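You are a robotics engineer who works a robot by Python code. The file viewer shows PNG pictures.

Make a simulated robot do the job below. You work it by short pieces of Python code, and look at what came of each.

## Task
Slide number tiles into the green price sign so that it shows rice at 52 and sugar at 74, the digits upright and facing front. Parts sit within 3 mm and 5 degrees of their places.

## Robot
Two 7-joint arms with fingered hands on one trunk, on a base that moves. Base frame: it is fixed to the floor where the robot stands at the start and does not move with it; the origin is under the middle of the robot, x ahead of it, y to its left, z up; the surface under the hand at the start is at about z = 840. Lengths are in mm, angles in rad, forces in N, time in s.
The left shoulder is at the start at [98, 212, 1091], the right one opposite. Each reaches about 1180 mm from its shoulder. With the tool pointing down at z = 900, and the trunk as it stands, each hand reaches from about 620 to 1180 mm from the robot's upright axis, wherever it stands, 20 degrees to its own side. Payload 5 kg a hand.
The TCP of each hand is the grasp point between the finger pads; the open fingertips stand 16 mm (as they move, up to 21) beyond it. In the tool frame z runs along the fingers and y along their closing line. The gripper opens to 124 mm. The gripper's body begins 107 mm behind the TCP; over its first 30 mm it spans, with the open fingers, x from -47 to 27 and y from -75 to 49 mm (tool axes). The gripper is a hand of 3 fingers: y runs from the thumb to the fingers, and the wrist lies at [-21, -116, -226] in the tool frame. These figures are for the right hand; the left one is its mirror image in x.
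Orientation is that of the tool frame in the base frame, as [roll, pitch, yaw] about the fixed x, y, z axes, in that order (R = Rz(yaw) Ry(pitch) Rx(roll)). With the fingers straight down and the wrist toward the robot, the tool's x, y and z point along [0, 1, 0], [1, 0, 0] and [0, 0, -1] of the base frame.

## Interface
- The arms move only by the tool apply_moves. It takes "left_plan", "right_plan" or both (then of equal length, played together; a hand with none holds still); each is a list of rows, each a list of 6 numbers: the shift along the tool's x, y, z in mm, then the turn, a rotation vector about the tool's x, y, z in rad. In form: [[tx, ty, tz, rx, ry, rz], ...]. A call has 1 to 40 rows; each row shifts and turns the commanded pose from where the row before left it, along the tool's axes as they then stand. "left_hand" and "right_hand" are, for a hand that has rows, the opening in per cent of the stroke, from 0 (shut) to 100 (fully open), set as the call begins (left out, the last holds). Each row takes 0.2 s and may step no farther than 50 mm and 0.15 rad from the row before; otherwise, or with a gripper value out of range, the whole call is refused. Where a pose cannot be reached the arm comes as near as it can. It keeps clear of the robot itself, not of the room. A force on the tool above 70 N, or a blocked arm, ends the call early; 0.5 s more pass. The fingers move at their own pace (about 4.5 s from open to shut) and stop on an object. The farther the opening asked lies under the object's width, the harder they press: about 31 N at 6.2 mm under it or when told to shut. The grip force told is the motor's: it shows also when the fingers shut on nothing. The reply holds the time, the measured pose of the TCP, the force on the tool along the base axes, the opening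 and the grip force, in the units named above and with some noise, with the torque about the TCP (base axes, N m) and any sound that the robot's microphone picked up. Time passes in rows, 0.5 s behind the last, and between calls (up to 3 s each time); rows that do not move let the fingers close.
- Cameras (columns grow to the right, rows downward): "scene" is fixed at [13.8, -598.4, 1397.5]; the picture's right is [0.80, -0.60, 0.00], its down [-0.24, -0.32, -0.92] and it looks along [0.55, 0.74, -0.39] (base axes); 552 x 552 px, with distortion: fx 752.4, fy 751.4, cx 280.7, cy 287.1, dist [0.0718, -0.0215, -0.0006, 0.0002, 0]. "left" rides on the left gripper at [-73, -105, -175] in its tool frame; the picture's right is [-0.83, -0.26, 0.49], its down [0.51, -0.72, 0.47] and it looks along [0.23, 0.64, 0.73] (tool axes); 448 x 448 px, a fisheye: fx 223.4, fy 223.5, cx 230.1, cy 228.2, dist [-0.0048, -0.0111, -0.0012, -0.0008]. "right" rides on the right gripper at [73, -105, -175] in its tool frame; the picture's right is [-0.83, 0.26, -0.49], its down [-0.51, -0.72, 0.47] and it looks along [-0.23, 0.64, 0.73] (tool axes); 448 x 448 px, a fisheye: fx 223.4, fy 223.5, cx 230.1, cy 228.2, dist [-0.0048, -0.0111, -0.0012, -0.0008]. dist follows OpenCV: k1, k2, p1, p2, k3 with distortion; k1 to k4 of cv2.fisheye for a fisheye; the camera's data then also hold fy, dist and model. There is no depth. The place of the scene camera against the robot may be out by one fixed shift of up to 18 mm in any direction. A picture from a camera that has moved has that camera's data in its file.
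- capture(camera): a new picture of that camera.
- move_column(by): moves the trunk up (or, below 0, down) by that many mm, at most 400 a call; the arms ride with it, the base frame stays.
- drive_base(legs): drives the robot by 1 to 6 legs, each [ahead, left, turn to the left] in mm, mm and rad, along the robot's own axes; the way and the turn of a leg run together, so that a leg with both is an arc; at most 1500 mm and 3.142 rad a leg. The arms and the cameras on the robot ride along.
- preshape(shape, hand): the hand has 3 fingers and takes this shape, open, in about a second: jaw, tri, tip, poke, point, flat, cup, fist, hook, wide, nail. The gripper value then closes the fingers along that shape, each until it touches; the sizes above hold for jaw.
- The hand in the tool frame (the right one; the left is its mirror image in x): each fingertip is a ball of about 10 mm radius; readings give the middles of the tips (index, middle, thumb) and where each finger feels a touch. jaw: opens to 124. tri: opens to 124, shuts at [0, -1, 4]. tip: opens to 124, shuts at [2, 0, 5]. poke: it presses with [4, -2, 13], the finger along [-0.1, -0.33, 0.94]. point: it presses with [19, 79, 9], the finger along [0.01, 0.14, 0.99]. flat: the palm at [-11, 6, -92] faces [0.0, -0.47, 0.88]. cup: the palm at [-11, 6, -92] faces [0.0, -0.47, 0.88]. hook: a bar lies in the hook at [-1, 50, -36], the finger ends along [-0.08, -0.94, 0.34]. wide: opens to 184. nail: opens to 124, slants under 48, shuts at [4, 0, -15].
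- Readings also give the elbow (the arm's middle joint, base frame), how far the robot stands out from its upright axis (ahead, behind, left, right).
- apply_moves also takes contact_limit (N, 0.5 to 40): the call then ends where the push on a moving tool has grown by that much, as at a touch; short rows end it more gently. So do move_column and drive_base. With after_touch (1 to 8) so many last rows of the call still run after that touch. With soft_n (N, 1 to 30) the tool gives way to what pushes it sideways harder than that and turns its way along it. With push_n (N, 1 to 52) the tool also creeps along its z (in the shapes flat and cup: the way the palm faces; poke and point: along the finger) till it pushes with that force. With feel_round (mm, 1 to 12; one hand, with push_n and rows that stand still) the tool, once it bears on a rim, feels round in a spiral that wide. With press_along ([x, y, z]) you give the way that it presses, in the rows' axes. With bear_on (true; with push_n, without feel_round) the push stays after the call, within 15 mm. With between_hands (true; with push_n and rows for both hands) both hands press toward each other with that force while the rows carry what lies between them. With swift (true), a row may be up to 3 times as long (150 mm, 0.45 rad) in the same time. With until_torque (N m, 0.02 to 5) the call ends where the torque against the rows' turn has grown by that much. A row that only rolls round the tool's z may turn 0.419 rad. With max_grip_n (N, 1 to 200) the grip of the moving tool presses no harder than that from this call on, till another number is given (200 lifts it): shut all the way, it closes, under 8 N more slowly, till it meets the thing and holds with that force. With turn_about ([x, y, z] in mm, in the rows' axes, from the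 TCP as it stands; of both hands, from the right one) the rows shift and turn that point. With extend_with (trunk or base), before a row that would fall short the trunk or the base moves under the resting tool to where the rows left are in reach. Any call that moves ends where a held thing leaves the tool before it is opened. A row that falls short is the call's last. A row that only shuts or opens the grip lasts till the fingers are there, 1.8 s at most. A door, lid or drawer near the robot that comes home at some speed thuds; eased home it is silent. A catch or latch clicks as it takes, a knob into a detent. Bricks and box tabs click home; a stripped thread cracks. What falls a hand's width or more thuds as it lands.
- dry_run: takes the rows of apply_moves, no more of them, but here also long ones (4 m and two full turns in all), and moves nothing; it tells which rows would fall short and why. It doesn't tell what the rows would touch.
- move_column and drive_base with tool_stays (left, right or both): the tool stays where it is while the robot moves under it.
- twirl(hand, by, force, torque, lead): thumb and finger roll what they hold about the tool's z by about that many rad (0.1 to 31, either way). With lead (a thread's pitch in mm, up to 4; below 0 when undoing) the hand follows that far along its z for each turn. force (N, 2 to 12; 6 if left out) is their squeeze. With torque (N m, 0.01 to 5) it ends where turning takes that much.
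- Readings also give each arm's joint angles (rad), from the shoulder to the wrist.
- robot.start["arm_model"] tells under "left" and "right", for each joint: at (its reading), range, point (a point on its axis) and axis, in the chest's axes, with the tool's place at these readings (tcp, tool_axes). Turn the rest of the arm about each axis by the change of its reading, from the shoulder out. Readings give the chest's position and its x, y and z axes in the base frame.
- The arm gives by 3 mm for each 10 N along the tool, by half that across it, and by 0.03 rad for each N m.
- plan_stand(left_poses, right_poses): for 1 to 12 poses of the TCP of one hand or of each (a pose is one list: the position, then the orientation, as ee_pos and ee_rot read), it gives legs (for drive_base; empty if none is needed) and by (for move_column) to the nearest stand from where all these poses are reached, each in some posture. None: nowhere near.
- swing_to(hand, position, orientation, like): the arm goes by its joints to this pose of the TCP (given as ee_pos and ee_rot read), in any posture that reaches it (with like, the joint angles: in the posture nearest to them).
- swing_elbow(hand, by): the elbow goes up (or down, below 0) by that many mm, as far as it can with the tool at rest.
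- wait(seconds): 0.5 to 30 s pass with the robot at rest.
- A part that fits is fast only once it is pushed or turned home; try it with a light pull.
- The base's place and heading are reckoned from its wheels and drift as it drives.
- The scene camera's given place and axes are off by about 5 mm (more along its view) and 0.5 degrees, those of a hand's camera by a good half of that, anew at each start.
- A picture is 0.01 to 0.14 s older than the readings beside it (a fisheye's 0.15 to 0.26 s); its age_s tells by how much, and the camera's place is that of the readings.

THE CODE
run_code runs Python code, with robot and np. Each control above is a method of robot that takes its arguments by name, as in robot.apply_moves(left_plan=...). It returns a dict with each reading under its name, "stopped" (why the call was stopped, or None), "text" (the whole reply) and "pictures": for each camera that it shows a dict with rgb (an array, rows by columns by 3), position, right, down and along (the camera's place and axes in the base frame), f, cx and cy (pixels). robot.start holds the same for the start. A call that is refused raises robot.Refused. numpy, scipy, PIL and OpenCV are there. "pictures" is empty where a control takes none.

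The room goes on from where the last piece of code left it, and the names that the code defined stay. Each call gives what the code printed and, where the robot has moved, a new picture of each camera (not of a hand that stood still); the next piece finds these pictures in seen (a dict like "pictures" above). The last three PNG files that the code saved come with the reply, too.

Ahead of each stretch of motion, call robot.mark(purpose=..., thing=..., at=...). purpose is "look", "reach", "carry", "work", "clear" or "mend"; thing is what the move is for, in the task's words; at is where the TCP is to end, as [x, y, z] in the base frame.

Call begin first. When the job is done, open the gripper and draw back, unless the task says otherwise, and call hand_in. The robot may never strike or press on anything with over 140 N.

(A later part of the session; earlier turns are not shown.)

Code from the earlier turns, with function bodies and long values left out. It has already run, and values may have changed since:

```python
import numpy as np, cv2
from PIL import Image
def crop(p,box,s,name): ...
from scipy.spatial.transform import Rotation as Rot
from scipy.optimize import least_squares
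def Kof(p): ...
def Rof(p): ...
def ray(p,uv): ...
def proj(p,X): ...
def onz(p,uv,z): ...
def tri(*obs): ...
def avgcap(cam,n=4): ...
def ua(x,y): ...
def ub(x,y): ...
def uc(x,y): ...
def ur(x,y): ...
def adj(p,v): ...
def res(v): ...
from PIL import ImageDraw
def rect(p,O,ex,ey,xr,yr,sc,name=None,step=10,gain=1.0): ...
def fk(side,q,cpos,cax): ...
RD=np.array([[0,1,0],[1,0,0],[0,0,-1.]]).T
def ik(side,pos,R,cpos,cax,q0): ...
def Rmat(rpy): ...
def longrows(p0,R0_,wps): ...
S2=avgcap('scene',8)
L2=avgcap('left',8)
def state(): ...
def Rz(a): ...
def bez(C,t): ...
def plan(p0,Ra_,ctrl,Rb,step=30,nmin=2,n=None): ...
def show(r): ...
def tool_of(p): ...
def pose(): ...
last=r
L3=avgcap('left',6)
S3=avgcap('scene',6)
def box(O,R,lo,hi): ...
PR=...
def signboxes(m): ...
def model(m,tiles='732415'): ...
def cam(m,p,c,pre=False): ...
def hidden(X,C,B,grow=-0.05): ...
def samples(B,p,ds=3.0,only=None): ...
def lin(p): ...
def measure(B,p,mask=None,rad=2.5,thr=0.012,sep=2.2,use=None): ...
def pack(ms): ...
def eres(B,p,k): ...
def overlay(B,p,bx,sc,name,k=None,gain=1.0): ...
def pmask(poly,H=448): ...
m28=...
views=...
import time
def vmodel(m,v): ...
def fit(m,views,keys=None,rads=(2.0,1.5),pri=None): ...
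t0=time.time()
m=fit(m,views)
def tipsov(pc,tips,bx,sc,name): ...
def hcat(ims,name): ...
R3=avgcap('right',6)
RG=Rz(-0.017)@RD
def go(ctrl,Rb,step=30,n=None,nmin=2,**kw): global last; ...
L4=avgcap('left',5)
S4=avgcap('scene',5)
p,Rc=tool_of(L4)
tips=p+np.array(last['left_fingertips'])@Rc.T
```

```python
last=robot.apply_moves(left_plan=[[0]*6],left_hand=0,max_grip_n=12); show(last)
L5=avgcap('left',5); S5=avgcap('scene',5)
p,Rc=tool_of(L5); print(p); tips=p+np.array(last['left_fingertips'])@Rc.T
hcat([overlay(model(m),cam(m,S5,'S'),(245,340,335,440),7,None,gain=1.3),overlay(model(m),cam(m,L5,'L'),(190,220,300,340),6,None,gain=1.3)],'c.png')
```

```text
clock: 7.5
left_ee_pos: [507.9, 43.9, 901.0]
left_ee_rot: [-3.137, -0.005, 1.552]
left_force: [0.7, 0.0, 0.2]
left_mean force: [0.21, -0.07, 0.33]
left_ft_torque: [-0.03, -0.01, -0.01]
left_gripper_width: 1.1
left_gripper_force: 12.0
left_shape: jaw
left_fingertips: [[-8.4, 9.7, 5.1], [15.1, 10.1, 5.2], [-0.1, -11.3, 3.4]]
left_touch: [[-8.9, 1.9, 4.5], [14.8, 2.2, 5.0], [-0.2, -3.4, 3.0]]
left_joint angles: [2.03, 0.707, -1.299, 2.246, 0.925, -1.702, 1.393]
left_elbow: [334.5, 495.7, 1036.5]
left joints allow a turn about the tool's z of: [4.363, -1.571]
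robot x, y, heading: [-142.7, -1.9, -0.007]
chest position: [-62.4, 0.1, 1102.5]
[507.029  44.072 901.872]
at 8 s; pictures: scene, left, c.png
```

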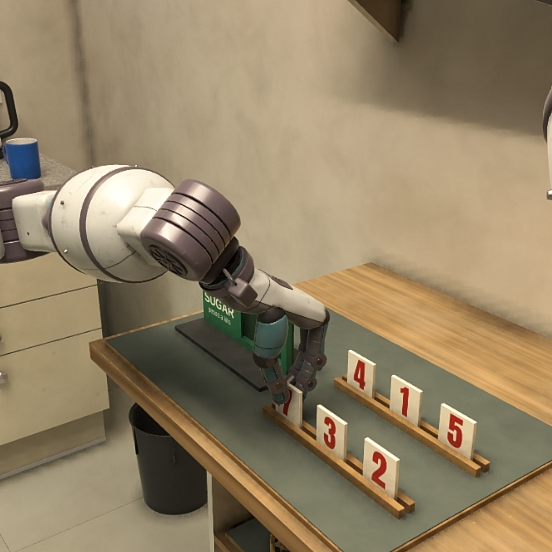

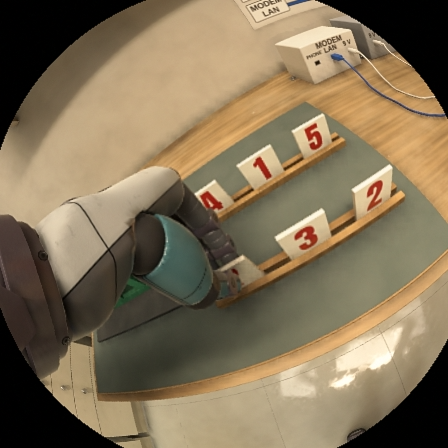

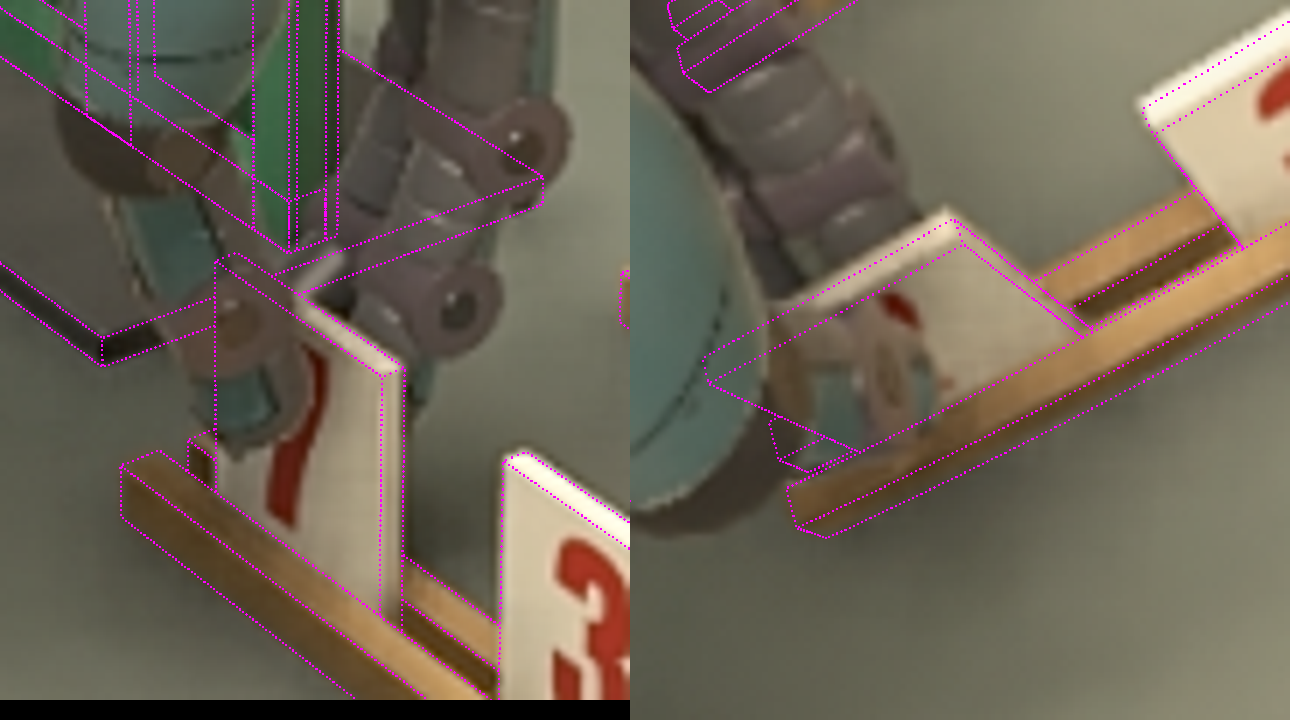

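```python
mshut=pmask([(0,200),(160,160),(185,170),(192,186),(222,222),(236,240),(243,256),(232,262),(245,280),(244,296),(222,310),(195,316),(130,282),(60,380),(0,448)])
m17=pmask([(0,200),(160,160),(185,170),(192,186),(224,218),(238,236),(243,258),(232,266),(246,282),(248,300),(225,313),(195,322),(130,282),(60,380),(0,448)])
def shiftcam(q,v,ctr):
    R=Rot.from_rotvec(v[3:]).as_matrix(); o=dict(q); o['position']=ctr+R@(q['position']-ctr)+v[:3]
    for k in ['right','down','along']: o[k]=R@q[k]
    return o
def locate(p,B,mask,rads=(4,2.5,1.5),use=None,quiet=False):
    q=cam(m,p,'L'); ctr,Rt=tool_of(p); v=np.zeros(6); sg=np.array([3,3,3,.02,.02,.02])
    for rad in rads:
        k=pack(measure(B,shiftcam(q,v,ctr),mask,rad=rad,sep=max(2.2,rad),use=use))
        def f(x):
            e=eres(B,shiftcam(q,x*sg,ctr),k); c=rad/4
            return np.r_[x,np.sign(e)*c*np.sqrt(np.log1p((e/c)**2))/.6]
        so=least_squares(f,v/sg); v=so.x*sg
    e=eres(B,shiftcam(q,v,ctr),k)
    if not quiet: print('hand err',v,'n',len(e),'med',np.median(abs(e)).round(2),'true',ctr+v[:3],Rot.from_matrix(Rot.from_rotvec(v[3:]).as_matrix()@Rt@RD.T).as_rotvec())
    return shiftcam(q,v,ctr),v
for p_,mk in [(L3,m28),(L4,m17),(L5,mshut)]:
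    print(Rot.from_matrix(tool_of(p_)[1]@RD.T).as_rotvec()); q,v=locate(p_,model(m),mk)
d=np.abs(L5['rgb'].astype(int)-L4['rgb']).clip(0,63).astype(np.uint8)*4
d2=np.abs(S5['rgb'].astype(int)-S4['rgb']).clip(0,63).astype(np.uint8)*4
hcat([Image.fromarray(d),Image.fromarray(d2)],'a.png')
```

```text
[-0.002 -0.004 -0.015]
hand err [-0.159 -0.134  0.86   0.     0.003  0.001] n 664 med 0.12 true [508.069  46.359 950.26 ] [-0.002 -0.001 -0.015]
[ 0.004  0.005 -0.014]
hand err [-0.546  0.179  4.432 -0.001 -0.    -0.001] n 678 med 0.11 true [506.408  44.325 906.028] [ 0.003  0.004 -0.014]
[ 0.003  0.004 -0.014]
hand err [-0.354  0.402 -1.964 -0.002  0.    -0.002] n 683 med 0.1 true [506.675  44.475 899.908] [ 0.002  0.004 -0.016]
at 8 s; pictures: a.png
```

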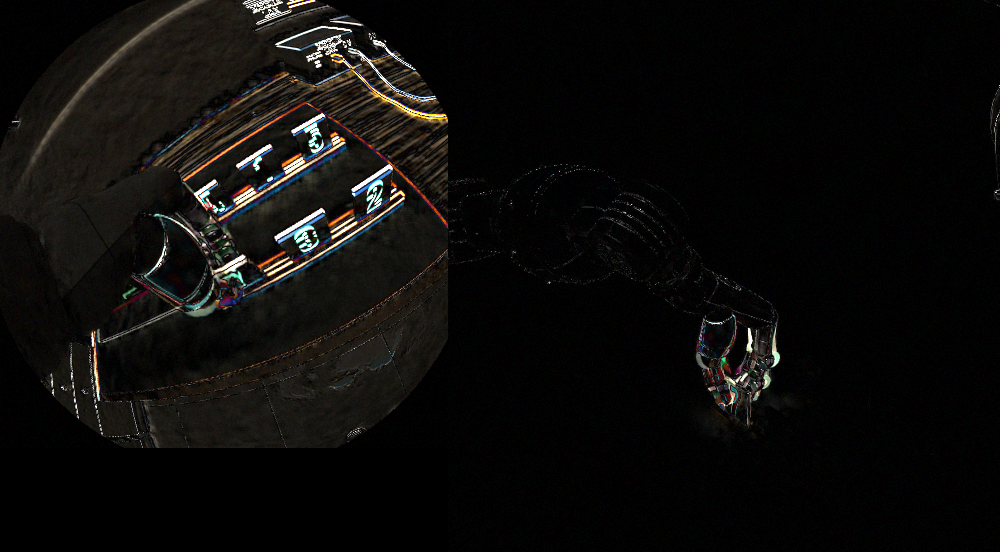

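```python
Pg={}; Pg['7']=tool_of(L5)
def chan(m,side): return np.array([m['sx'],m['sy'],m['zm']+m['hb']+m['hs']])+Rz(m['sa'])@[5.6,side*m['pitch']/2,0]
def go(ctrl,Rb,step=30,n=None,nmin=2,still=2,**kw):
    global last
    p0,Rc=pose(); rows,w=plan(p0,Rc,ctrl,Rb,step=step,n=n,nmin=nmin)
    last=robot.apply_moves(left_plan=rows+[[0]*6]*still,**kw); show(last)
    p,Rc=pose(); print('pose',p,Rot.from_matrix(Rc@RD.T).as_rotvec()); return last
p0,Rc=Pg['7']
tgt=chan(m,1)+p0-[m['x7'],m['y7'],m['zm']]+[0,0,9]; print(tgt)
ctrl=[p0+[0,0,100],p0+[0,16,165],tgt+[-20,0,28],tgt]
print(plan(p0,Rc,ctrl,Rc,step=32)[1].round())
robot.mark(purpose='carry',thing='number tile 7',at=[float(x) for x in tgt])
go(ctrl,Rc,step=32)
L6=avgcap('left',6); S6=avgcap('scene',6)
def held(m,n,p,v=np.zeros(6)):
    pg,Rg=Pg[n]; pt,Rt=tool_of(p); dR=Rt@Rg.T
    O=pt+dR@(np.array([m['x'+n],m['y'+n],m['zm']])-pg)+v[:3]; R=Rot.from_rotvec(v[3:]).as_matrix()@dR@Rz(m['r1a'])
    return box(O,R,[-m['tt']/2,-m['tw']/2,0],[m['tt']/2,m['tw']/2,m['th']])
B=model(m,'32415'); q6,v=locate(L6,B,mshut); B['h']=held(m,'7',L6)
overlay(B,cam(m,S6,'S'),(215,205,310,320),9,'a.png',gain=1.3); overlay(B,q6,(190,215,310,335),8,'b.png',gain=1.3)
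```

```text
[ 580.258  229.336 1038.101]
[[ 507.   44.  910.]
 [ 507.   44.  924.]
 [ 507.   46.  944.]
 [ 508.   50.  967.]
 [ 510.   59.  992.]
 [ 515.   76. 1016.]
 [ 522.   99. 1034.]
 [ 531.  125. 1045.]
 [ 540.  152. 1052.]
 [ 550.  177. 1054.]
 [ 559.  199. 1053.]
 [ 568.  216. 1049.]
 [ 575.  227. 1044.]
 [ 580.  229. 1038.]]
clock: 10.8
left_ee_pos: [580.8, 229.4, 1036.6]
left_ee_rot: [-3.135, -0.005, 1.552]
left_force: [-0.2, -1.2, -1.0]
left_mean force: [-0.06, 0.13, 0.04]
left_ft_torque: [-0.01, -0.02, -0.04]
left_gripper_width: 0.8
left_gripper_force: 12.4
left_shape: jaw
left_fingertips: [[-8.4, 9.7, 5.1], [16.2, 9.4, 5.1], [-0.1, -11.3, 3.4]]
left_touch: [[-8.7, 2.3, 4.3], [16.3, 2.2, 6.0], [0.0, -3.2, 2.4]]
left_joint angles: [2.126, 0.988, -1.086, 2.044, 1.185, -1.614, 0.937]
left_elbow: [246.0, 590.6, 1089.8]
left joints allow a turn about the tool's z of: [3.665, -2.269]
robot x, y, heading: [-142.7, -1.9, -0.007]
chest position: [-62.5, 0.1, 1102.5]
pose [ 580.201  231.065 1037.587] [ 0.003  0.004 -0.016]
hand err [ 2.597 -0.397 -0.971  0.003  0.01   0.   ] n 525 med 0.16 true [ 582.798  230.668 1036.616] [ 0.006  0.015 -0.016]
at 11 s; pictures: scene, left, a.png, b.png
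```

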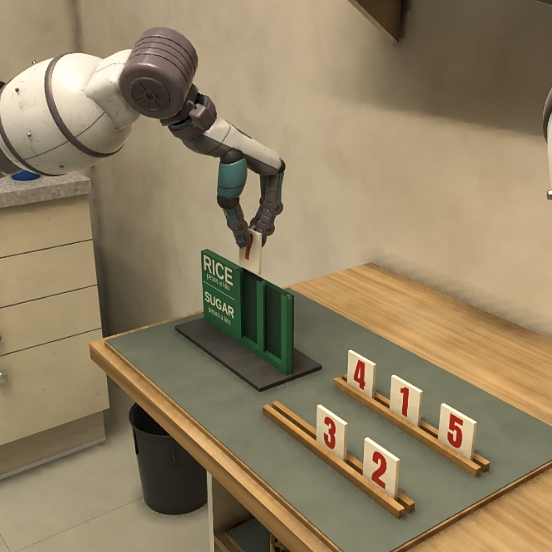

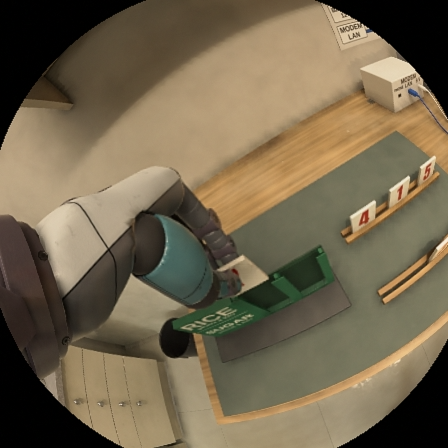

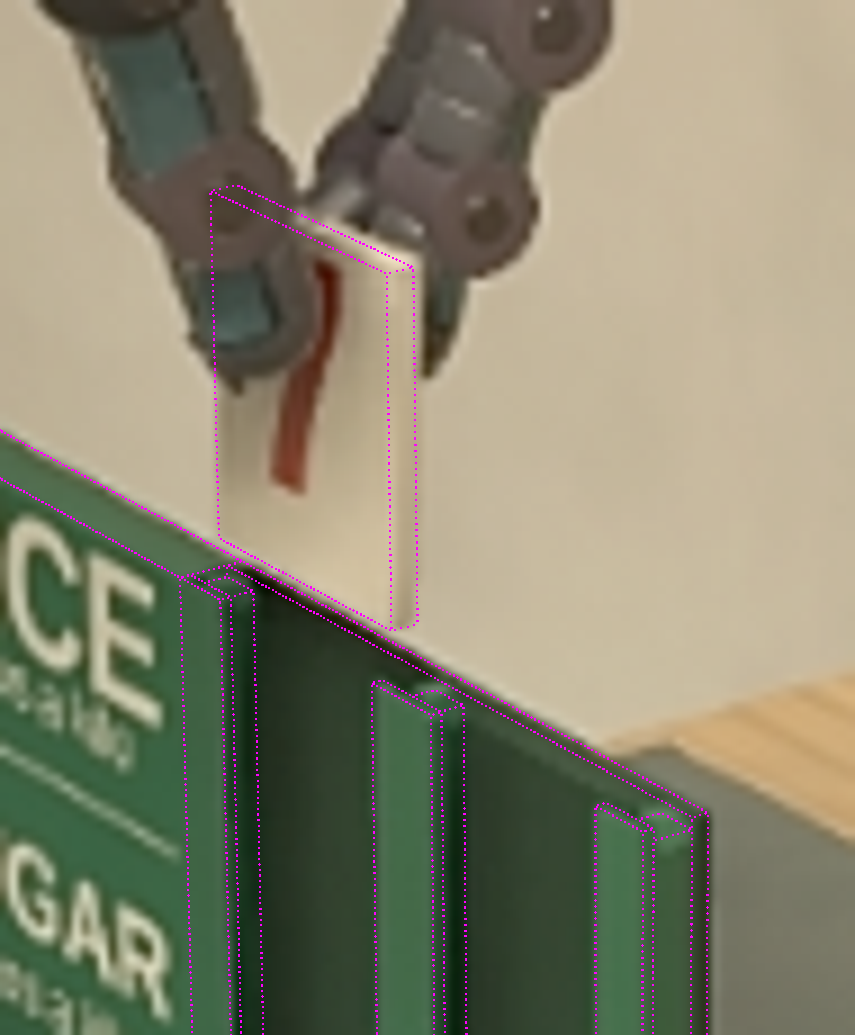

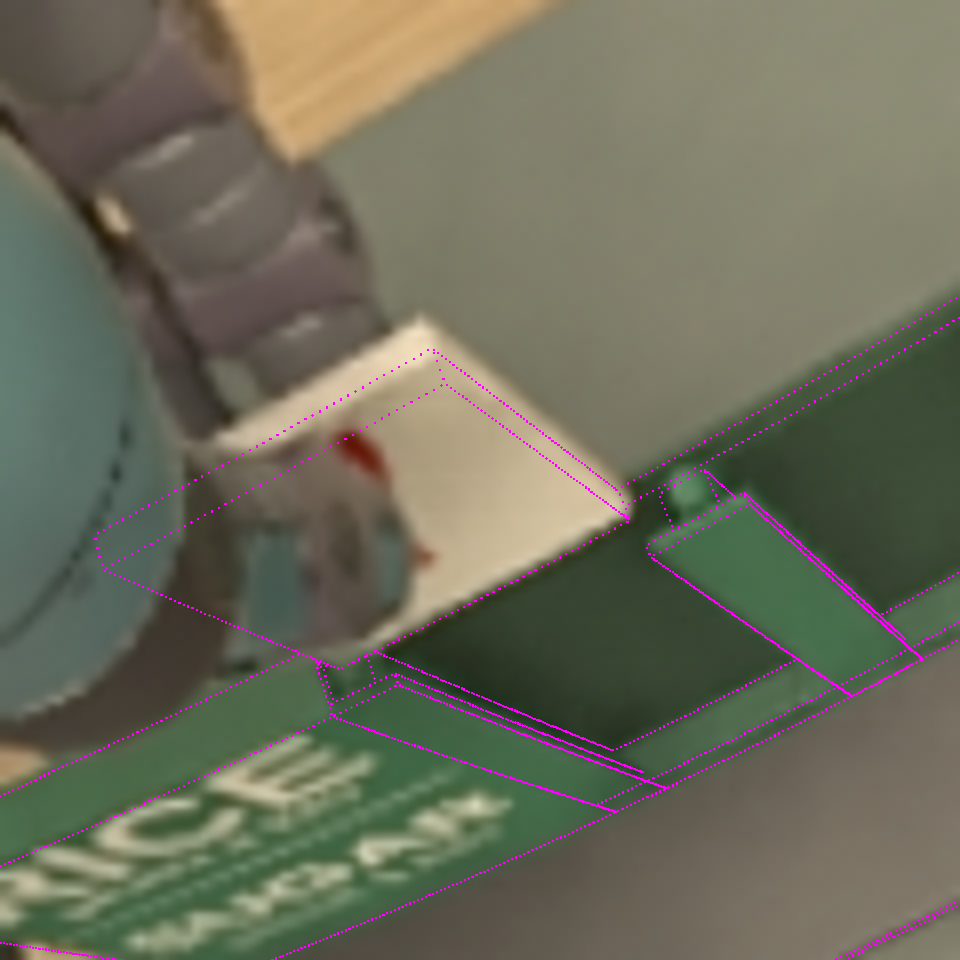

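```python
cam0=cam
def cam(m,p,c,pre=False):
    q=cam0(m,p,c,pre); i=p.get('id')
    if i and i+'e0' in m: q=shiftcam(q,np.array([m[i+'e'+str(j)] for j in range(6)]),tool_of(p)[0])
    return q
for i,p_,sg_ in [('L2',L2,(2,1,2,.002,.003,.002)),('L3',L3,(1,1,4,.003,.003,.002)),('L5',L5,(.5,.5,.5,.002,.002,.002)),('L6',L6,(.7,.7,.7,.003,.003,.002))]:
    p_['id']=i
    for j in range(6): PR[i+'e'+str(j)]=(0,sg_[j]); m[i+'e'+str(j)]=0
mheld=mshut|pmask([(215,262),(242,250),(273,275),(272,283),(235,302)])
notext=lambda s_: not (s_['n'] in('label','lipl') and s_['e'][1]==2 and 250<s_['X'][1]<300 and s_['e'][3]==(-1 if s_['n']=='label' else 1))
views+= [dict(p=L5,c='L',pre=False,mask=mheld,t='732415'),dict(p=L6,c='L',pre=False,mask=mheld,t='32415')]
for v in views: v['use']=notext
m_old=dict(m); m=fit(m,views)
```

```text
S 1408 0.1 | L 552 0.1 | L 409 0.1 | L 682 0.11 | R 141 0.15 | R 120 0.11 | L 657 0.1 | L 498 0.12 | 
sx=575.120±1.603, sy=201.994±1.698, sa=-0.016±0.002, zm=850.059±2.032, hb=6.427±0.203, hs=120.631±0.445, D=12.004±0.177, pitch=59.330±0.290, lip=8.140±0.245, rib=3.886±0.270, lab=99.140±0.599, bf=-48.920±0.217, bb=60.653±0.237, bl=171.460±0.566, br=-68.914±0.315, fl=11.695±0.291, tw=49.487±0.214, tt=5.142±0.107, th=59.063±0.288, rh=11.195±0.118, rw=8.764±0.095, rg=6.356±0.151, rl=249.364±1.176, r1x=506.848±1.497, r1y=-36.526±1.720, r1a=-0.015±0.002, r2x=626.636±1.567, r2y=-38.413±1.753, r2a=-0.015±0.003, x7=508.151±1.511, y7=46.441±1.702, x3=506.975±1.493, y3=-36.527±1.621, x2=505.743±1.505, y2=-119.397±1.658, x4=628.100±1.565, y4=44.638±1.699, x1=626.821±1.567, y1=-38.286±1.661, x5=625.722±1.586, y5=-121.195±1.698, S0=-1.769±2.476, S1=10.900±2.394, S2=8.945±2.783, S3=0.003±0.002, S4=0.001±0.002, S5=0.001±0.001, L0=-0.766±1.619, L1=0.509±1.586, L2=-1.664±1.637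, L3=-0.004±0.002, L4=0.001±0.002, L5=0.001±0.002, R0=-0.264±2.730, R1=-0.512±2.380, R2=3.097±2.221, R3=0.003±0.004, R4=0.002±0.004, R5=-0.001±0.003, dx=1.115±0.704, dy=1.176±1.073, da=0.001±0.001, L2e0=-0.008±0.699, L2e1=0.207±0.684, L2e2=-0.219±0.809, L2e3=-0.000±0.002, L2e4=-0.001±0.002, L2e5=0.000±0.001, L3e0=-0.153±0.425, L3e1=-0.373±0.466, L3e2=3.032±0.552, L3e3=0.001±0.002, L3e4=0.002±0.002, L3e5=0.001±0.001, L5e0=-0.325±0.407, L5e1=-0.007±0.418, L5e2=0.254±0.445, L5e3=-0.000±0.001, L5e4=-0.000±0.001, L5e5=-0.001±0.001, L6e0=0.665±0.468, L6e1=0.088±0.500, L6e2=-0.108±0.476, L6e3=0.001±0.002, L6e4=-0.002±0.002, L6e5=0.000±0.001
at 11 s; pictures: none, as the robot has not moved
```

```python
def tbox(m,side,v):
    Rs_=Rz(m['sa']); return box(chan(m,side)+Rs_@v[:3],Rs_@Rot.from_rotvec(v[3:]).as_matrix(),[-m['tt']/2,-m['tw']/2,0],[m['tt']/2,m['tw']/2,m['th']])
def thumbmask(qs,pt,Rt):
    M=np.zeros((552,552),np.uint8)
    for c,r_ in [([0,-11.3,3.4],12.5),([0,-17,-12],13),([0,-25,-30],14),([0,-16,11],8)]:
        X=pt+Rt@np.array(c); uv=proj(qs,X); cv2.circle(M,(int(round(uv[0])),int(round(uv[1]))),int(np.ceil(r_*752/np.linalg.norm(X-qs['position']))),1,-1)
    return M>0
def fittile(side,L,S,ql,v,rads=(3.5,2,1.5)):
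    qs=cam(m,S,'S'); pt,Rt=tool_of(L); tm=thumbmask(qs,pt,Rt); v=np.array(v,float); mu=v.copy(); sg=np.array([4,4,4,.03,.08,.03])
    for rad in rads:
        B=signboxes(m); B['h']=tbox(m,side,v)
        ks=pack(measure(B,qs,tm,rad=min(rad,1.5),sep=1.8,thr=.025,use=lambda s_:s_['n']=='h'))
        kl=pack(measure({'h':B['h']},ql,mshut,rad=rad,sep=1.0,use=lambda s_:s_['e']!=('h',2,-1,-1) and s_['e']!=('h',0,-1,1) and (rad<3 or s_['e']!=('h',1,-1,1))))
        def f(x):
            Bh={'h':tbox(m,side,mu+x*sg)}; e=np.r_[eres(Bh,qs,ks),eres(Bh,ql,kl)]; c=rad/3
            return np.r_[x,np.sign(e)*c*np.sqrt(np.log1p((e/c)**2))/.4]
        so=least_squares(f,(v-mu)/sg); v=mu+so.x*sg
    print('tile bottom in channel frame',v,'sd',np.sqrt(np.diag(np.linalg.inv(so.jac.T@so.jac)))*sg)
    B['h']=tbox(m,side,v); u=proj(qs,B['h'][0]).astype(int)
    hcat([overlay(B,qs,(u[0]-32,u[1]-40,u[0]+38,u[1]+55),9,None,ks,gain=1.2),overlay(B,ql,(210,235,300,330),9,None,kl,gain=1.3)],'a.png')
    return v
vt=fittile(1,L6,S6,cam(m,L6,'L'),[0,1.5,8.5,0,0.04,0])
```

```text
tile bottom in channel frame [-0.375  2.102  8.346 -0.005  0.033  0.012] sd [0.195 0.258 0.338 0.006 0.005 0.007]
at 11 s; pictures: a.png
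```

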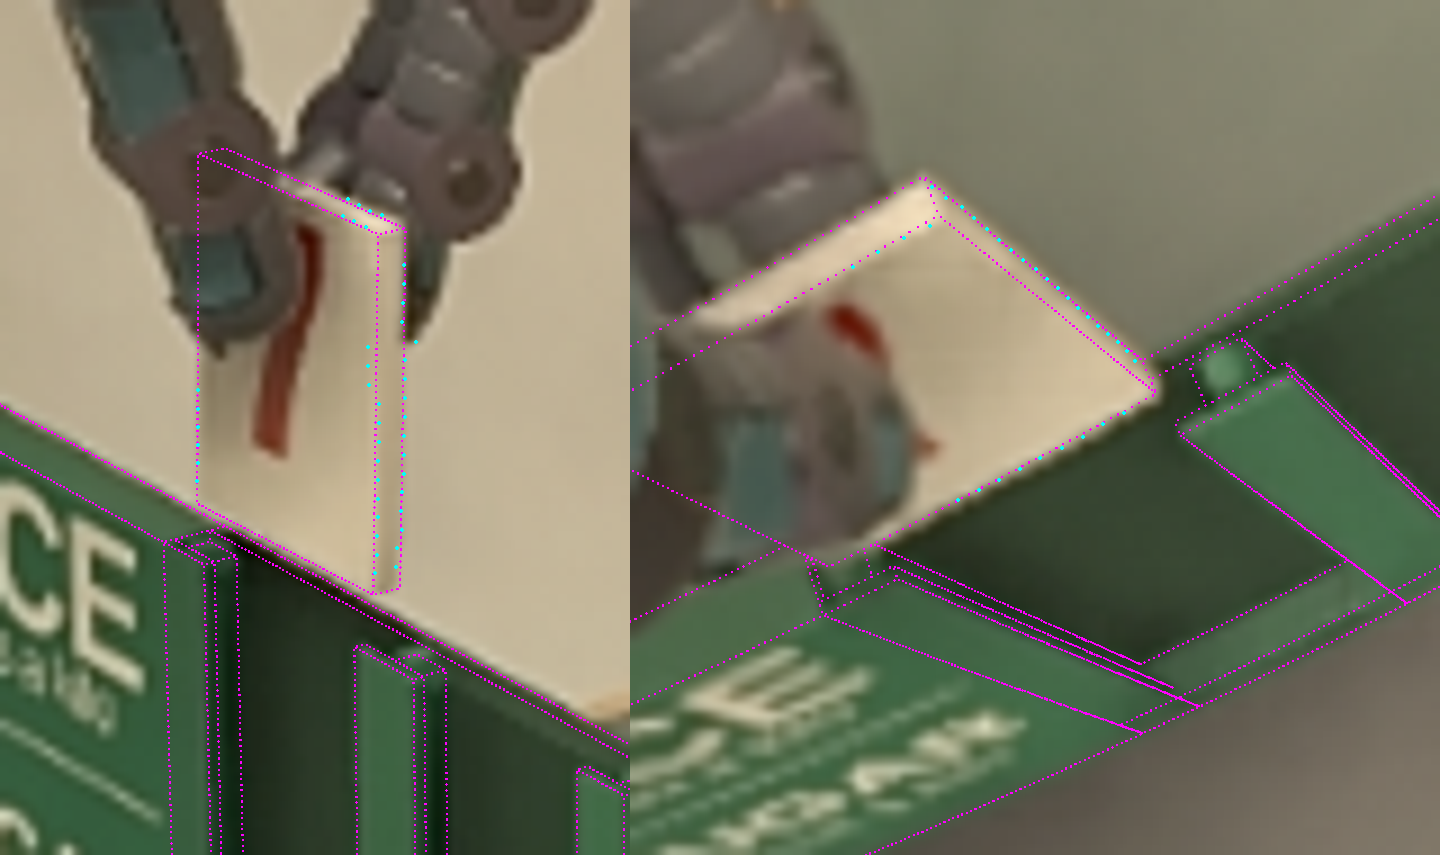

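```python
def aim(side,vt,L,h):
    pt,Rt=tool_of(L); Rs_=Rz(m['sa']); b=chan(m,side)+Rs_@vt[:3]
    dR=Rs_@Rot.from_rotvec(-vt[3:]*[.7,1,.5]).as_matrix()@Rs_.T
    return chan(m,side)+[0,0,h]+dR@(pt-b), dR@Rt
tp,tR=aim(1,vt,L6,1.5); print(tp)
robot.mark(purpose='carry',thing='number tile 7',at=[float(x) for x in tp])
go([tp],tR,n=3)
L7=avgcap('left',6); S7=avgcap('scene',6)
q7,v=locate(L7,model(m,'32415'),mheld,use=notext,rads=(2.5,1.5))
vt7=fittile(1,L7,S7,q7,[0,0,1.5,0,0,0])
```

```text
[ 578.784  228.828 1030.683]
clock: 11.9
left_ee_pos: [581.8, 228.6, 1031.0]
left_ee_rot: [3.111, -0.005, 1.549]
left_force: [-0.6, 0.8, -0.6]
left_mean force: [0.32, -0.33, -0.05]
left_ft_torque: [0.0, -0.06, -0.02]
left_gripper_width: 0.8
left_gripper_force: 11.8
left_shape: jaw
left_fingertips: [[-8.4, 9.7, 5.1], [16.2, 9.4, 5.1], [-0.1, -11.3, 3.4]]
left_touch: [[-9.7, 2.1, 5.0], [16.3, 2.3, 5.1], [-0.4, -3.5, 4.5]]
left_joint angles: [2.126, 1.004, -1.107, 2.075, 1.152, -1.578, 0.956]
left_elbow: [239.6, 599.4, 1086.9]
left joints allow a turn about the tool's z of: [3.665, -2.269]
robot x, y, heading: [-142.7, -1.9, -0.007]
chest position: [-62.9, 0.4, 1103.9]
pose [ 580.11   227.835 1031.999] [ 0.005 -0.03  -0.019]
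hand err [-0.339  1.235 -2.282  0.001 -0.004 -0.   ] n 566 med 0.12 true [ 579.77   229.07  1029.717] [ 0.007 -0.035 -0.02 ]
tile bottom in channel frame [ 0.482 -0.012  1.419 -0.007  0.001  0.013] sd [0.233 0.274 0.237 0.007 0.006 0.008]
at 12 s; pictures: scene, left, a.png
```

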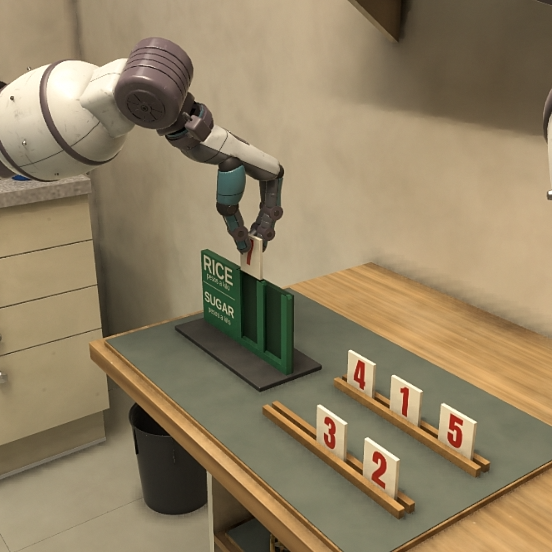

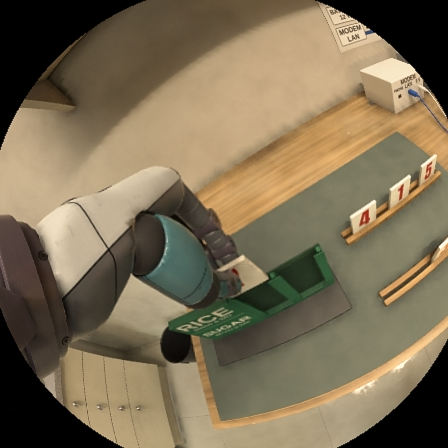

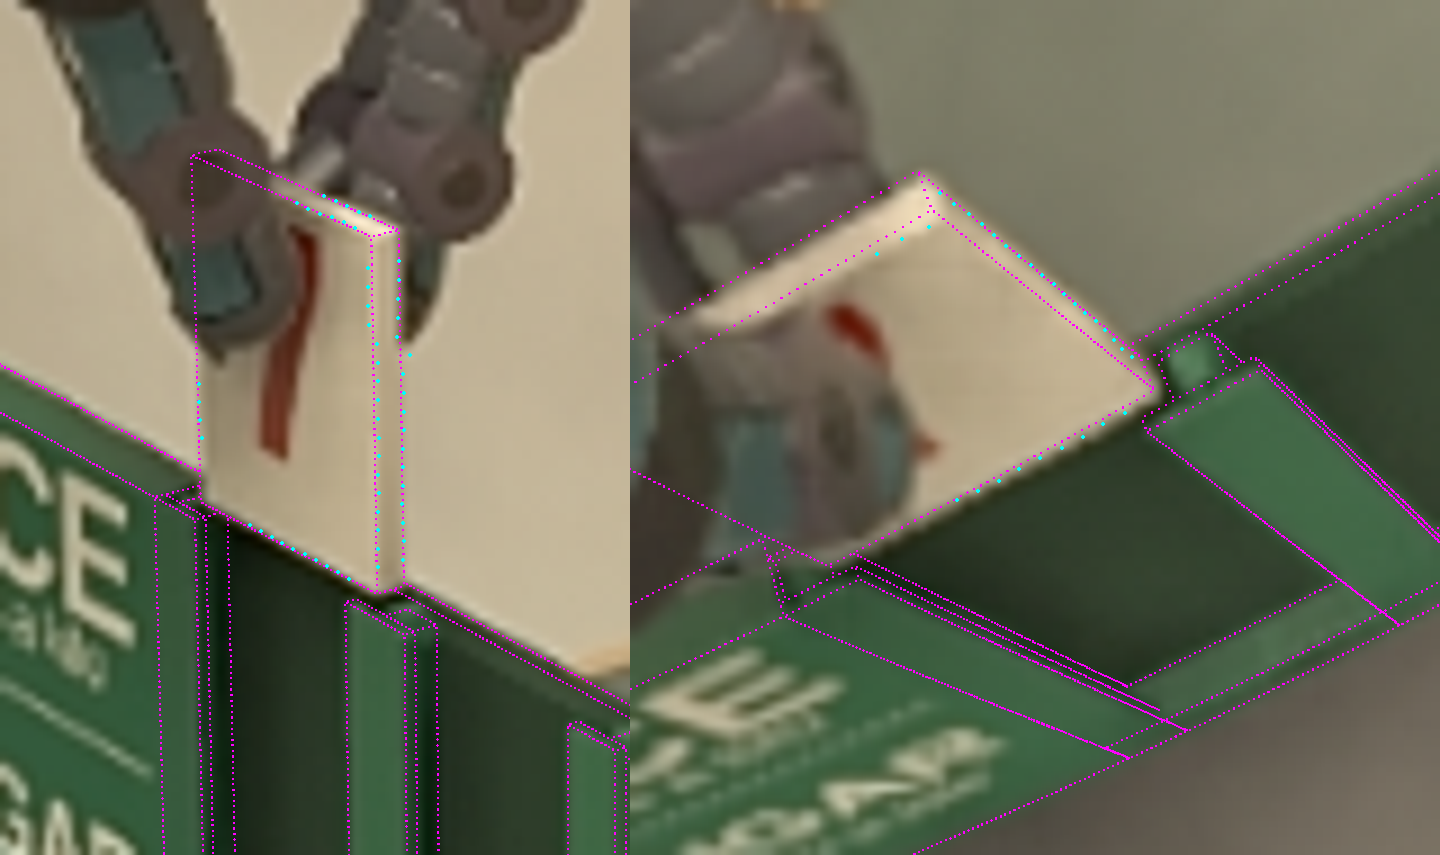

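```python
def down(ds,lat=(0,0),**kw):
    global last
    p0,Rc=pose(); rows=[]
    for i,d_ in enumerate(ds):
        l=np.array([lat[0],lat[1],0])*(1 if i==0 else 0)
        rows.append([float(x) for x in Rc.T@(l+[0,0,-d_])]+[0,0,0])
    last=robot.apply_moves(left_plan=rows+[[0]*6]*2,**kw); show(last); print('pose',pose()[0])
p0,Rc=pose()
robot.mark(purpose='work',thing='number tile 7',at=[float(x) for x in p0+[0,0,-33]])
down([2,3,3,5,5,5,5,5],lat=(-0.3,0),contact_limit=3)
L8=avgcap('left',5); S8=avgcap('scene',5)
def zoom(L,S,bs=(215,215,315,385),name='a.png'):
    hcat([tipsov(S,[],bs,6,None),tipsov(L,[],(190,215,340,365),6,None)],name)
zoom(L8,S8)
```

```text
clock: 14.3
left_ee_pos: [580.1, 226.7, 996.1]
left_ee_rot: [3.111, -0.007, 1.547]
left_force: [0.1, 0.3, -0.5]
left_mean force: [0.29, 0.84, -0.28]
left_ft_torque: [0.02, -0.03, -0.03]
left_gripper_width: 0.8
left_gripper_force: 12.3
left_shape: jaw
left_fingertips: [[-8.4, 9.7, 5.1], [15.6, 9.4, 5.3], [-0.1, -11.3, 3.4]]
left_touch: [[-8.6, 2.0, 4.3], [16.2, 2.0, 4.7], [-0.1, -3.4, 2.5]]
left_joint angles: [2.072, 1.019, -1.119, 2.1, 1.107, -1.543, 0.972]
left_elbow: [231.5, 599.9, 1072.7]
left joints allow a turn about the tool's z of: [3.84, -2.269]
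robot x, y, heading: [-142.7, -1.9, -0.007]
chest position: [-62.9, 0.6, 1103.9]
pose [578.952 226.596 997.294]
at 14 s; pictures: scene, left, a.png
```

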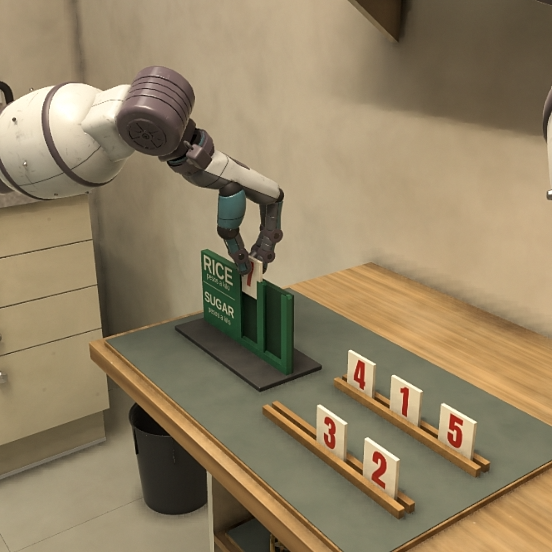

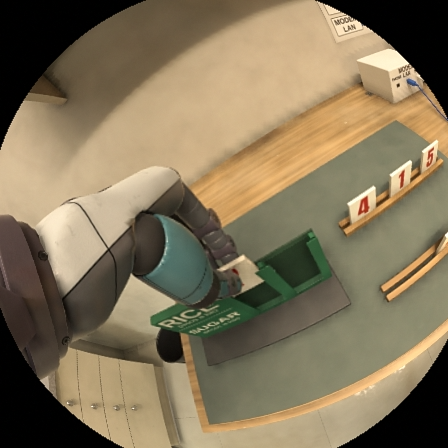

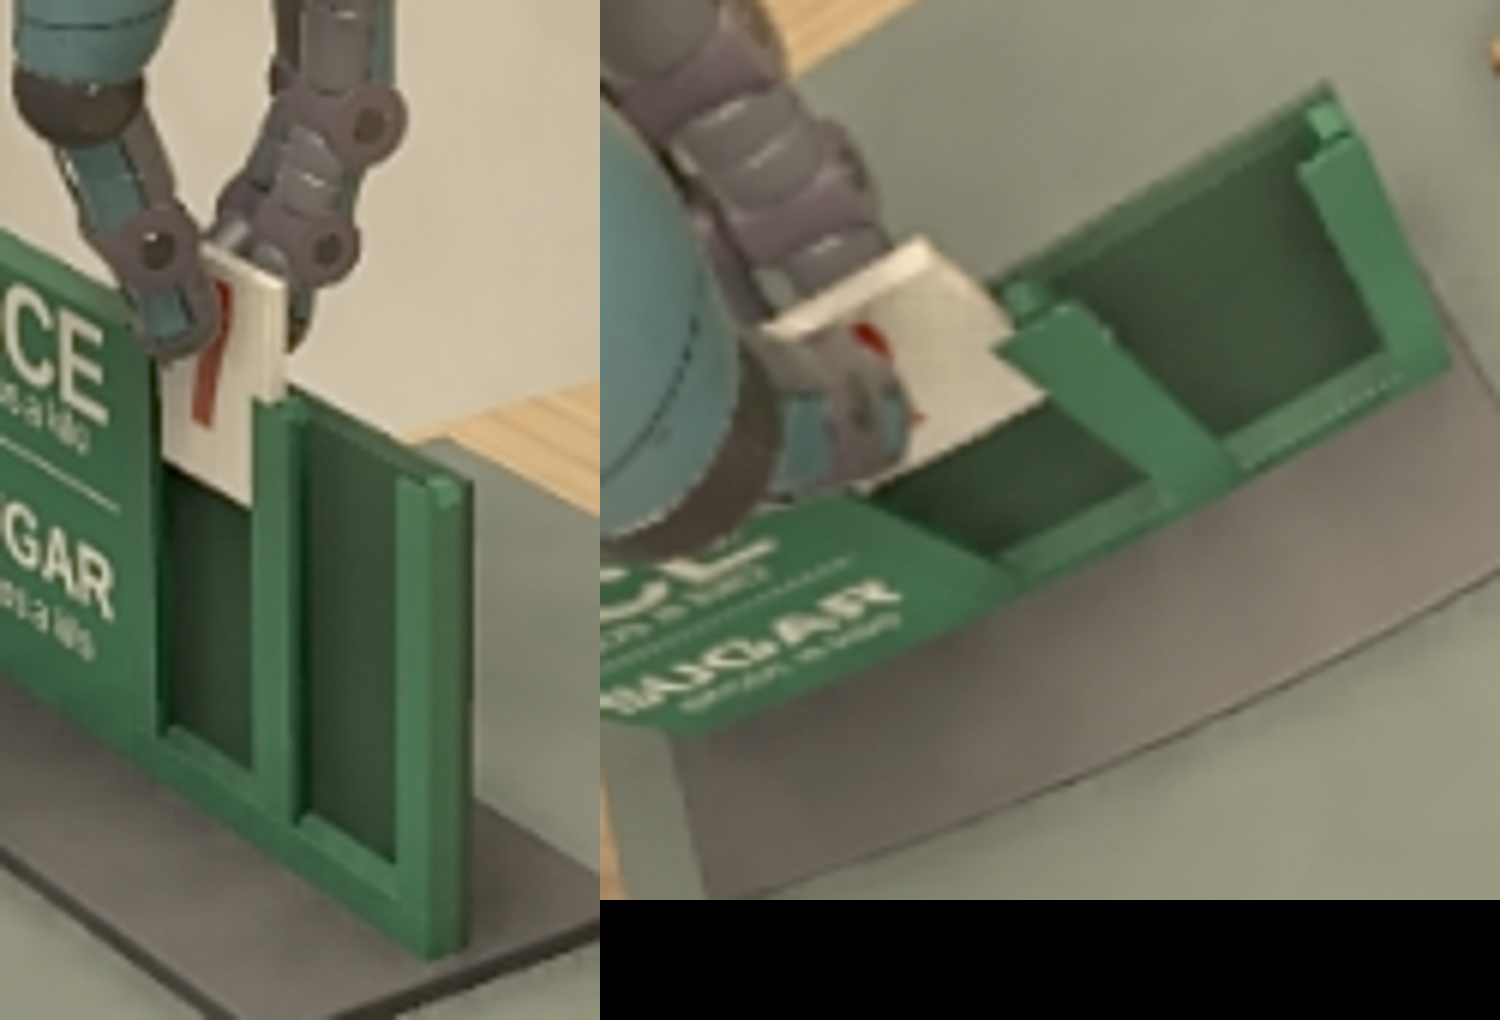

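```python
p0,Rc=pose()
robot.mark(purpose='clear',thing='number tile 7',at=[float(x) for x in p0])
last=robot.apply_moves(left_plan=[[0]*6],left_hand=20); show(last)
L9=avgcap('left',5); S9=avgcap('scene',5); zoom(L9,S9)
```

```text
clock: 15.9
left_ee_pos: [580.1, 226.6, 996.4]
left_ee_rot: [3.111, -0.007, 1.547]
left_force: [0.0, 0.2, 0.6]
left_mean force: [0.1, 0.14, 0.03]
left_ft_torque: [0.03, 0.01, 0.0]
left_gripper_width: 23.7
left_gripper_force: 0.1
left_shape: jaw
left_fingertips: [[-7.8, 22.1, 4.5], [16.1, 21.7, 4.6], [-0.1, -23.4, 4.4]]
left_joint angles: [2.073, 1.018, -1.119, 2.1, 1.108, -1.543, 0.972]
left_elbow: [230.3, 602.7, 1072.0]
left joints allow a turn about the tool's z of: [3.84, -2.269]
robot x, y, heading: [-142.7, -1.9, -0.007]
chest position: [-63.0, 0.5, 1103.9]
at 16 s; pictures: scene, left, a.png
```

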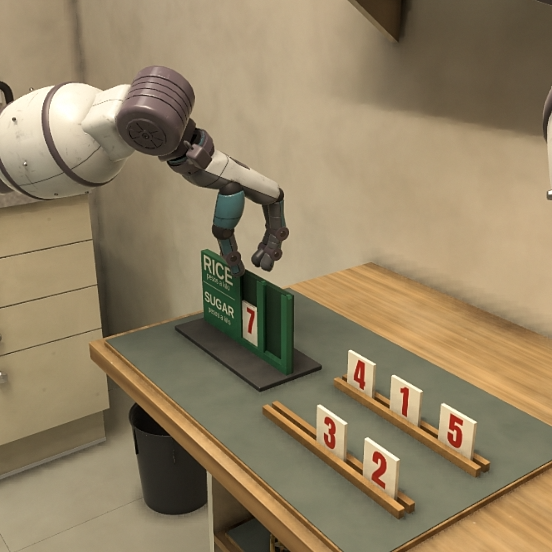

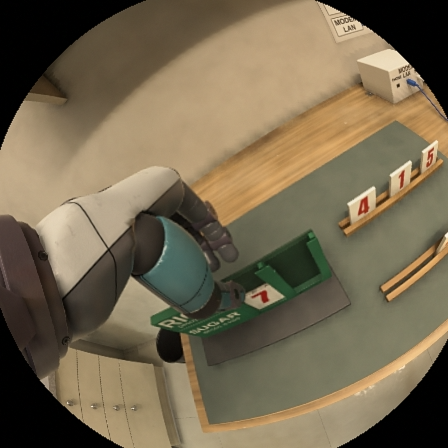

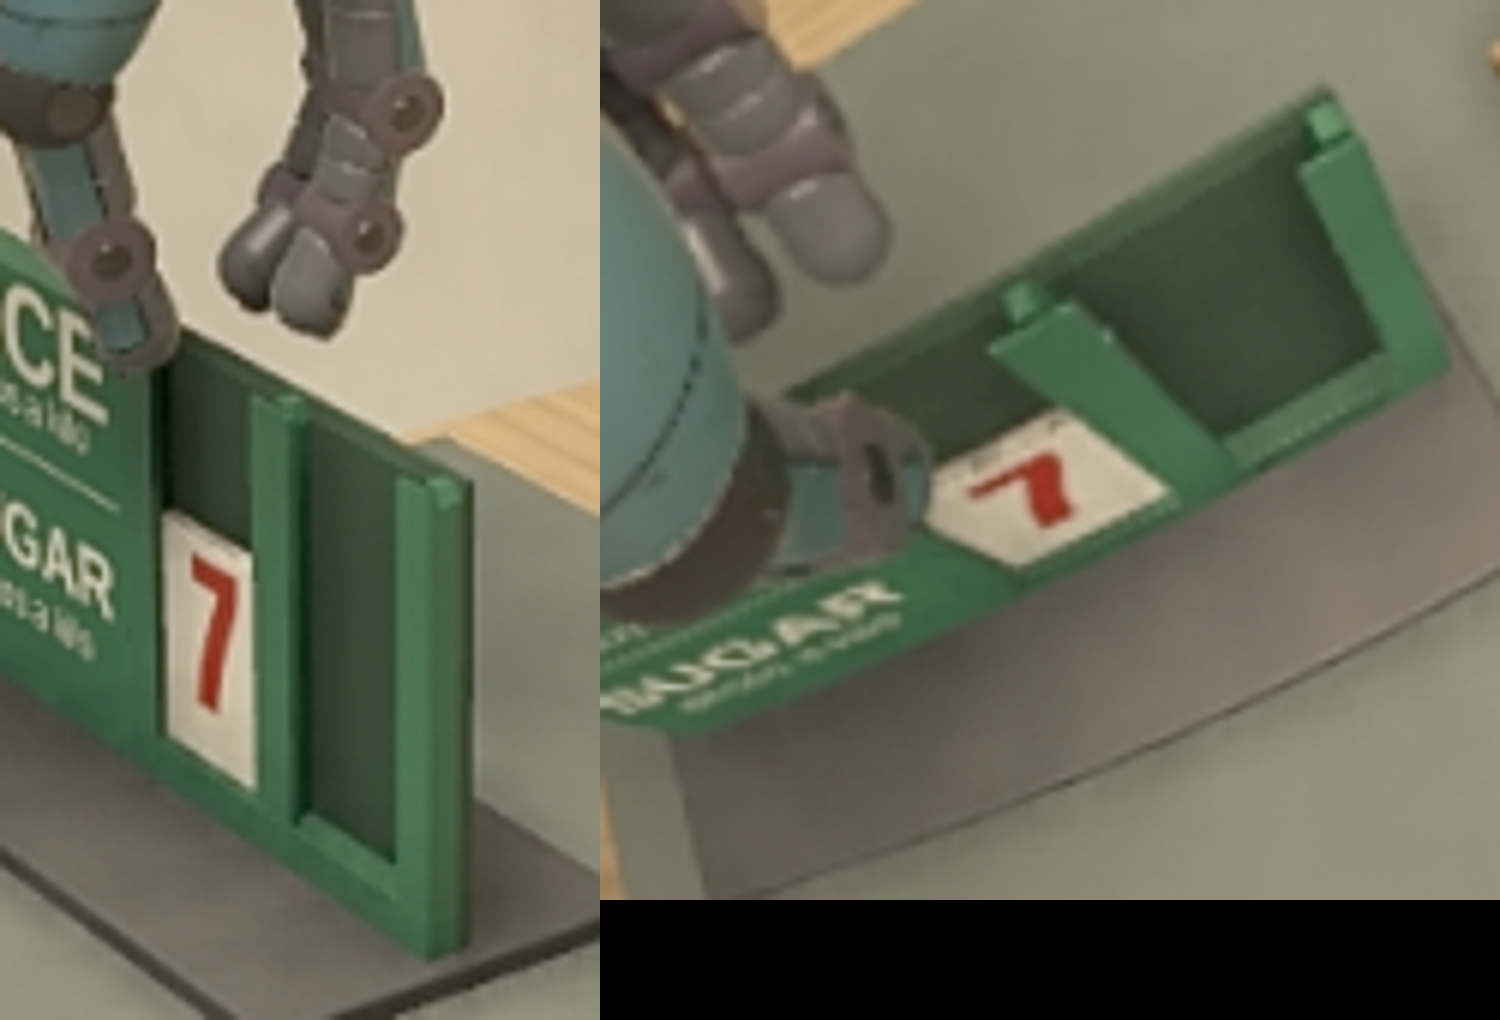

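```python
def truepose(L,tiles,mask):
    q,v=locate(L,model(m,tiles),mask,use=notext,rads=(3,2,1.5)); pt,Rt=tool_of(L)
    return pt+v[:3],Rot.from_rotvec(v[3:]).as_matrix()@Rt,q
m20=m17|m28
mseat=m20|pmask([(240,290),(270,278),(290,298),(258,316)])
p0,Rc,_=truepose(L9,'32415',mseat)
RH=Rot.from_rotvec([0.005,-0.032,-0.022]).as_matrix()@RD
OFF=np.array([-1.9,-2.5,51.5])
def gofrom(p0,Rc,ctrl,Rb,step=32,still=2,n=None,**kw):
    global last
    rows,w=plan(p0,Rc,ctrl,Rb,step=step,n=n)
    last=robot.apply_moves(left_plan=rows+[[0]*6]*still,**kw); show(last)
g=np.array([m['x4'],m['y4'],m['zm']])+OFF
ctrl=[p0+[3,-5,35],g+[0,0,150],g+[0,0,90],g+[0,0,50],g]
rows,w=plan(p0,Rc,ctrl,RH,step=32); print(w.round()); d=robot.dry_run(left_plan=rows); print(d['text'])
if 'every row is in reach' in d['text']:
    robot.mark(purpose='reach',thing='number tile 4',at=[float(x) for x in g])
    gofrom(p0,Rc,ctrl,RH)
    L10=avgcap('left',5); S10=avgcap('scene',5)
    p1,R1_,q=truepose(L10,'32415',m20); print('goal',g)
    zoom(L10,S10,(315,290,415,420))
```

```text
hand err [ 0.498  1.753 -0.342  0.003 -0.005 -0.   ] n 628 med 0.15 true [579.446 228.211 997.133] [ 0.006 -0.034 -0.019]
[[ 581.  224. 1004.]
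 [ 584.  212. 1012.]
 [ 589.  193. 1019.]
 [ 595.  169. 1023.]
 [ 602.  142. 1024.]
 [ 609.  113. 1021.]
 [ 616.   84. 1012.]
 [ 622.   61.  995.]
 [ 625.   47.  970.]
 [ 626.   43.  946.]
 [ 626.   42.  925.]
 [ 626.   42.  910.]
 [ 626.   42.  902.]]
every row is in reach
left fingertips at the last pose, as now bent (base frame): [[647.0, 33.0, 897.0], [648.0, 57.0, 897.0], [602.0, 42.0, 897.0]]
clock: 18.9
left_ee_pos: [625.3, 42.1, 901.0]
left_ee_rot: [3.109, -0.007, 1.548]
left_force: [-0.8, 0.2, 0.3]
left_mean force: [0.39, 0.22, 0.17]
left_ft_torque: [0.01, 0.01, 0.02]
left_gripper_width: 24.2
left_gripper_force: 0.0
left_shape: jaw
left_fingertips: [[-7.8, 22.1, 4.5], [16.1, 21.7, 4.6], [-0.1, -23.4, 4.4]]
left_joint angles: [2.018, 0.642, -1.285, 1.97, 0.86, -1.571, 1.204]
left_elbow: [354.0, 471.1, 1030.3]
left joints allow a turn about the tool's z of: [4.014, -1.92]
robot x, y, heading: [-142.7, -1.9, -0.007]
chest position: [-63.1, 0.5, 1104.2]
hand err [1.001 0.461 0.392 0.001 0.    0.001] n 776 med 0.12 true [624.123  42.104 902.184] [ 0.006 -0.03  -0.02 ]
goal [626.2    42.138 901.559]
at 19 s; pictures: scene, left, a.png
```

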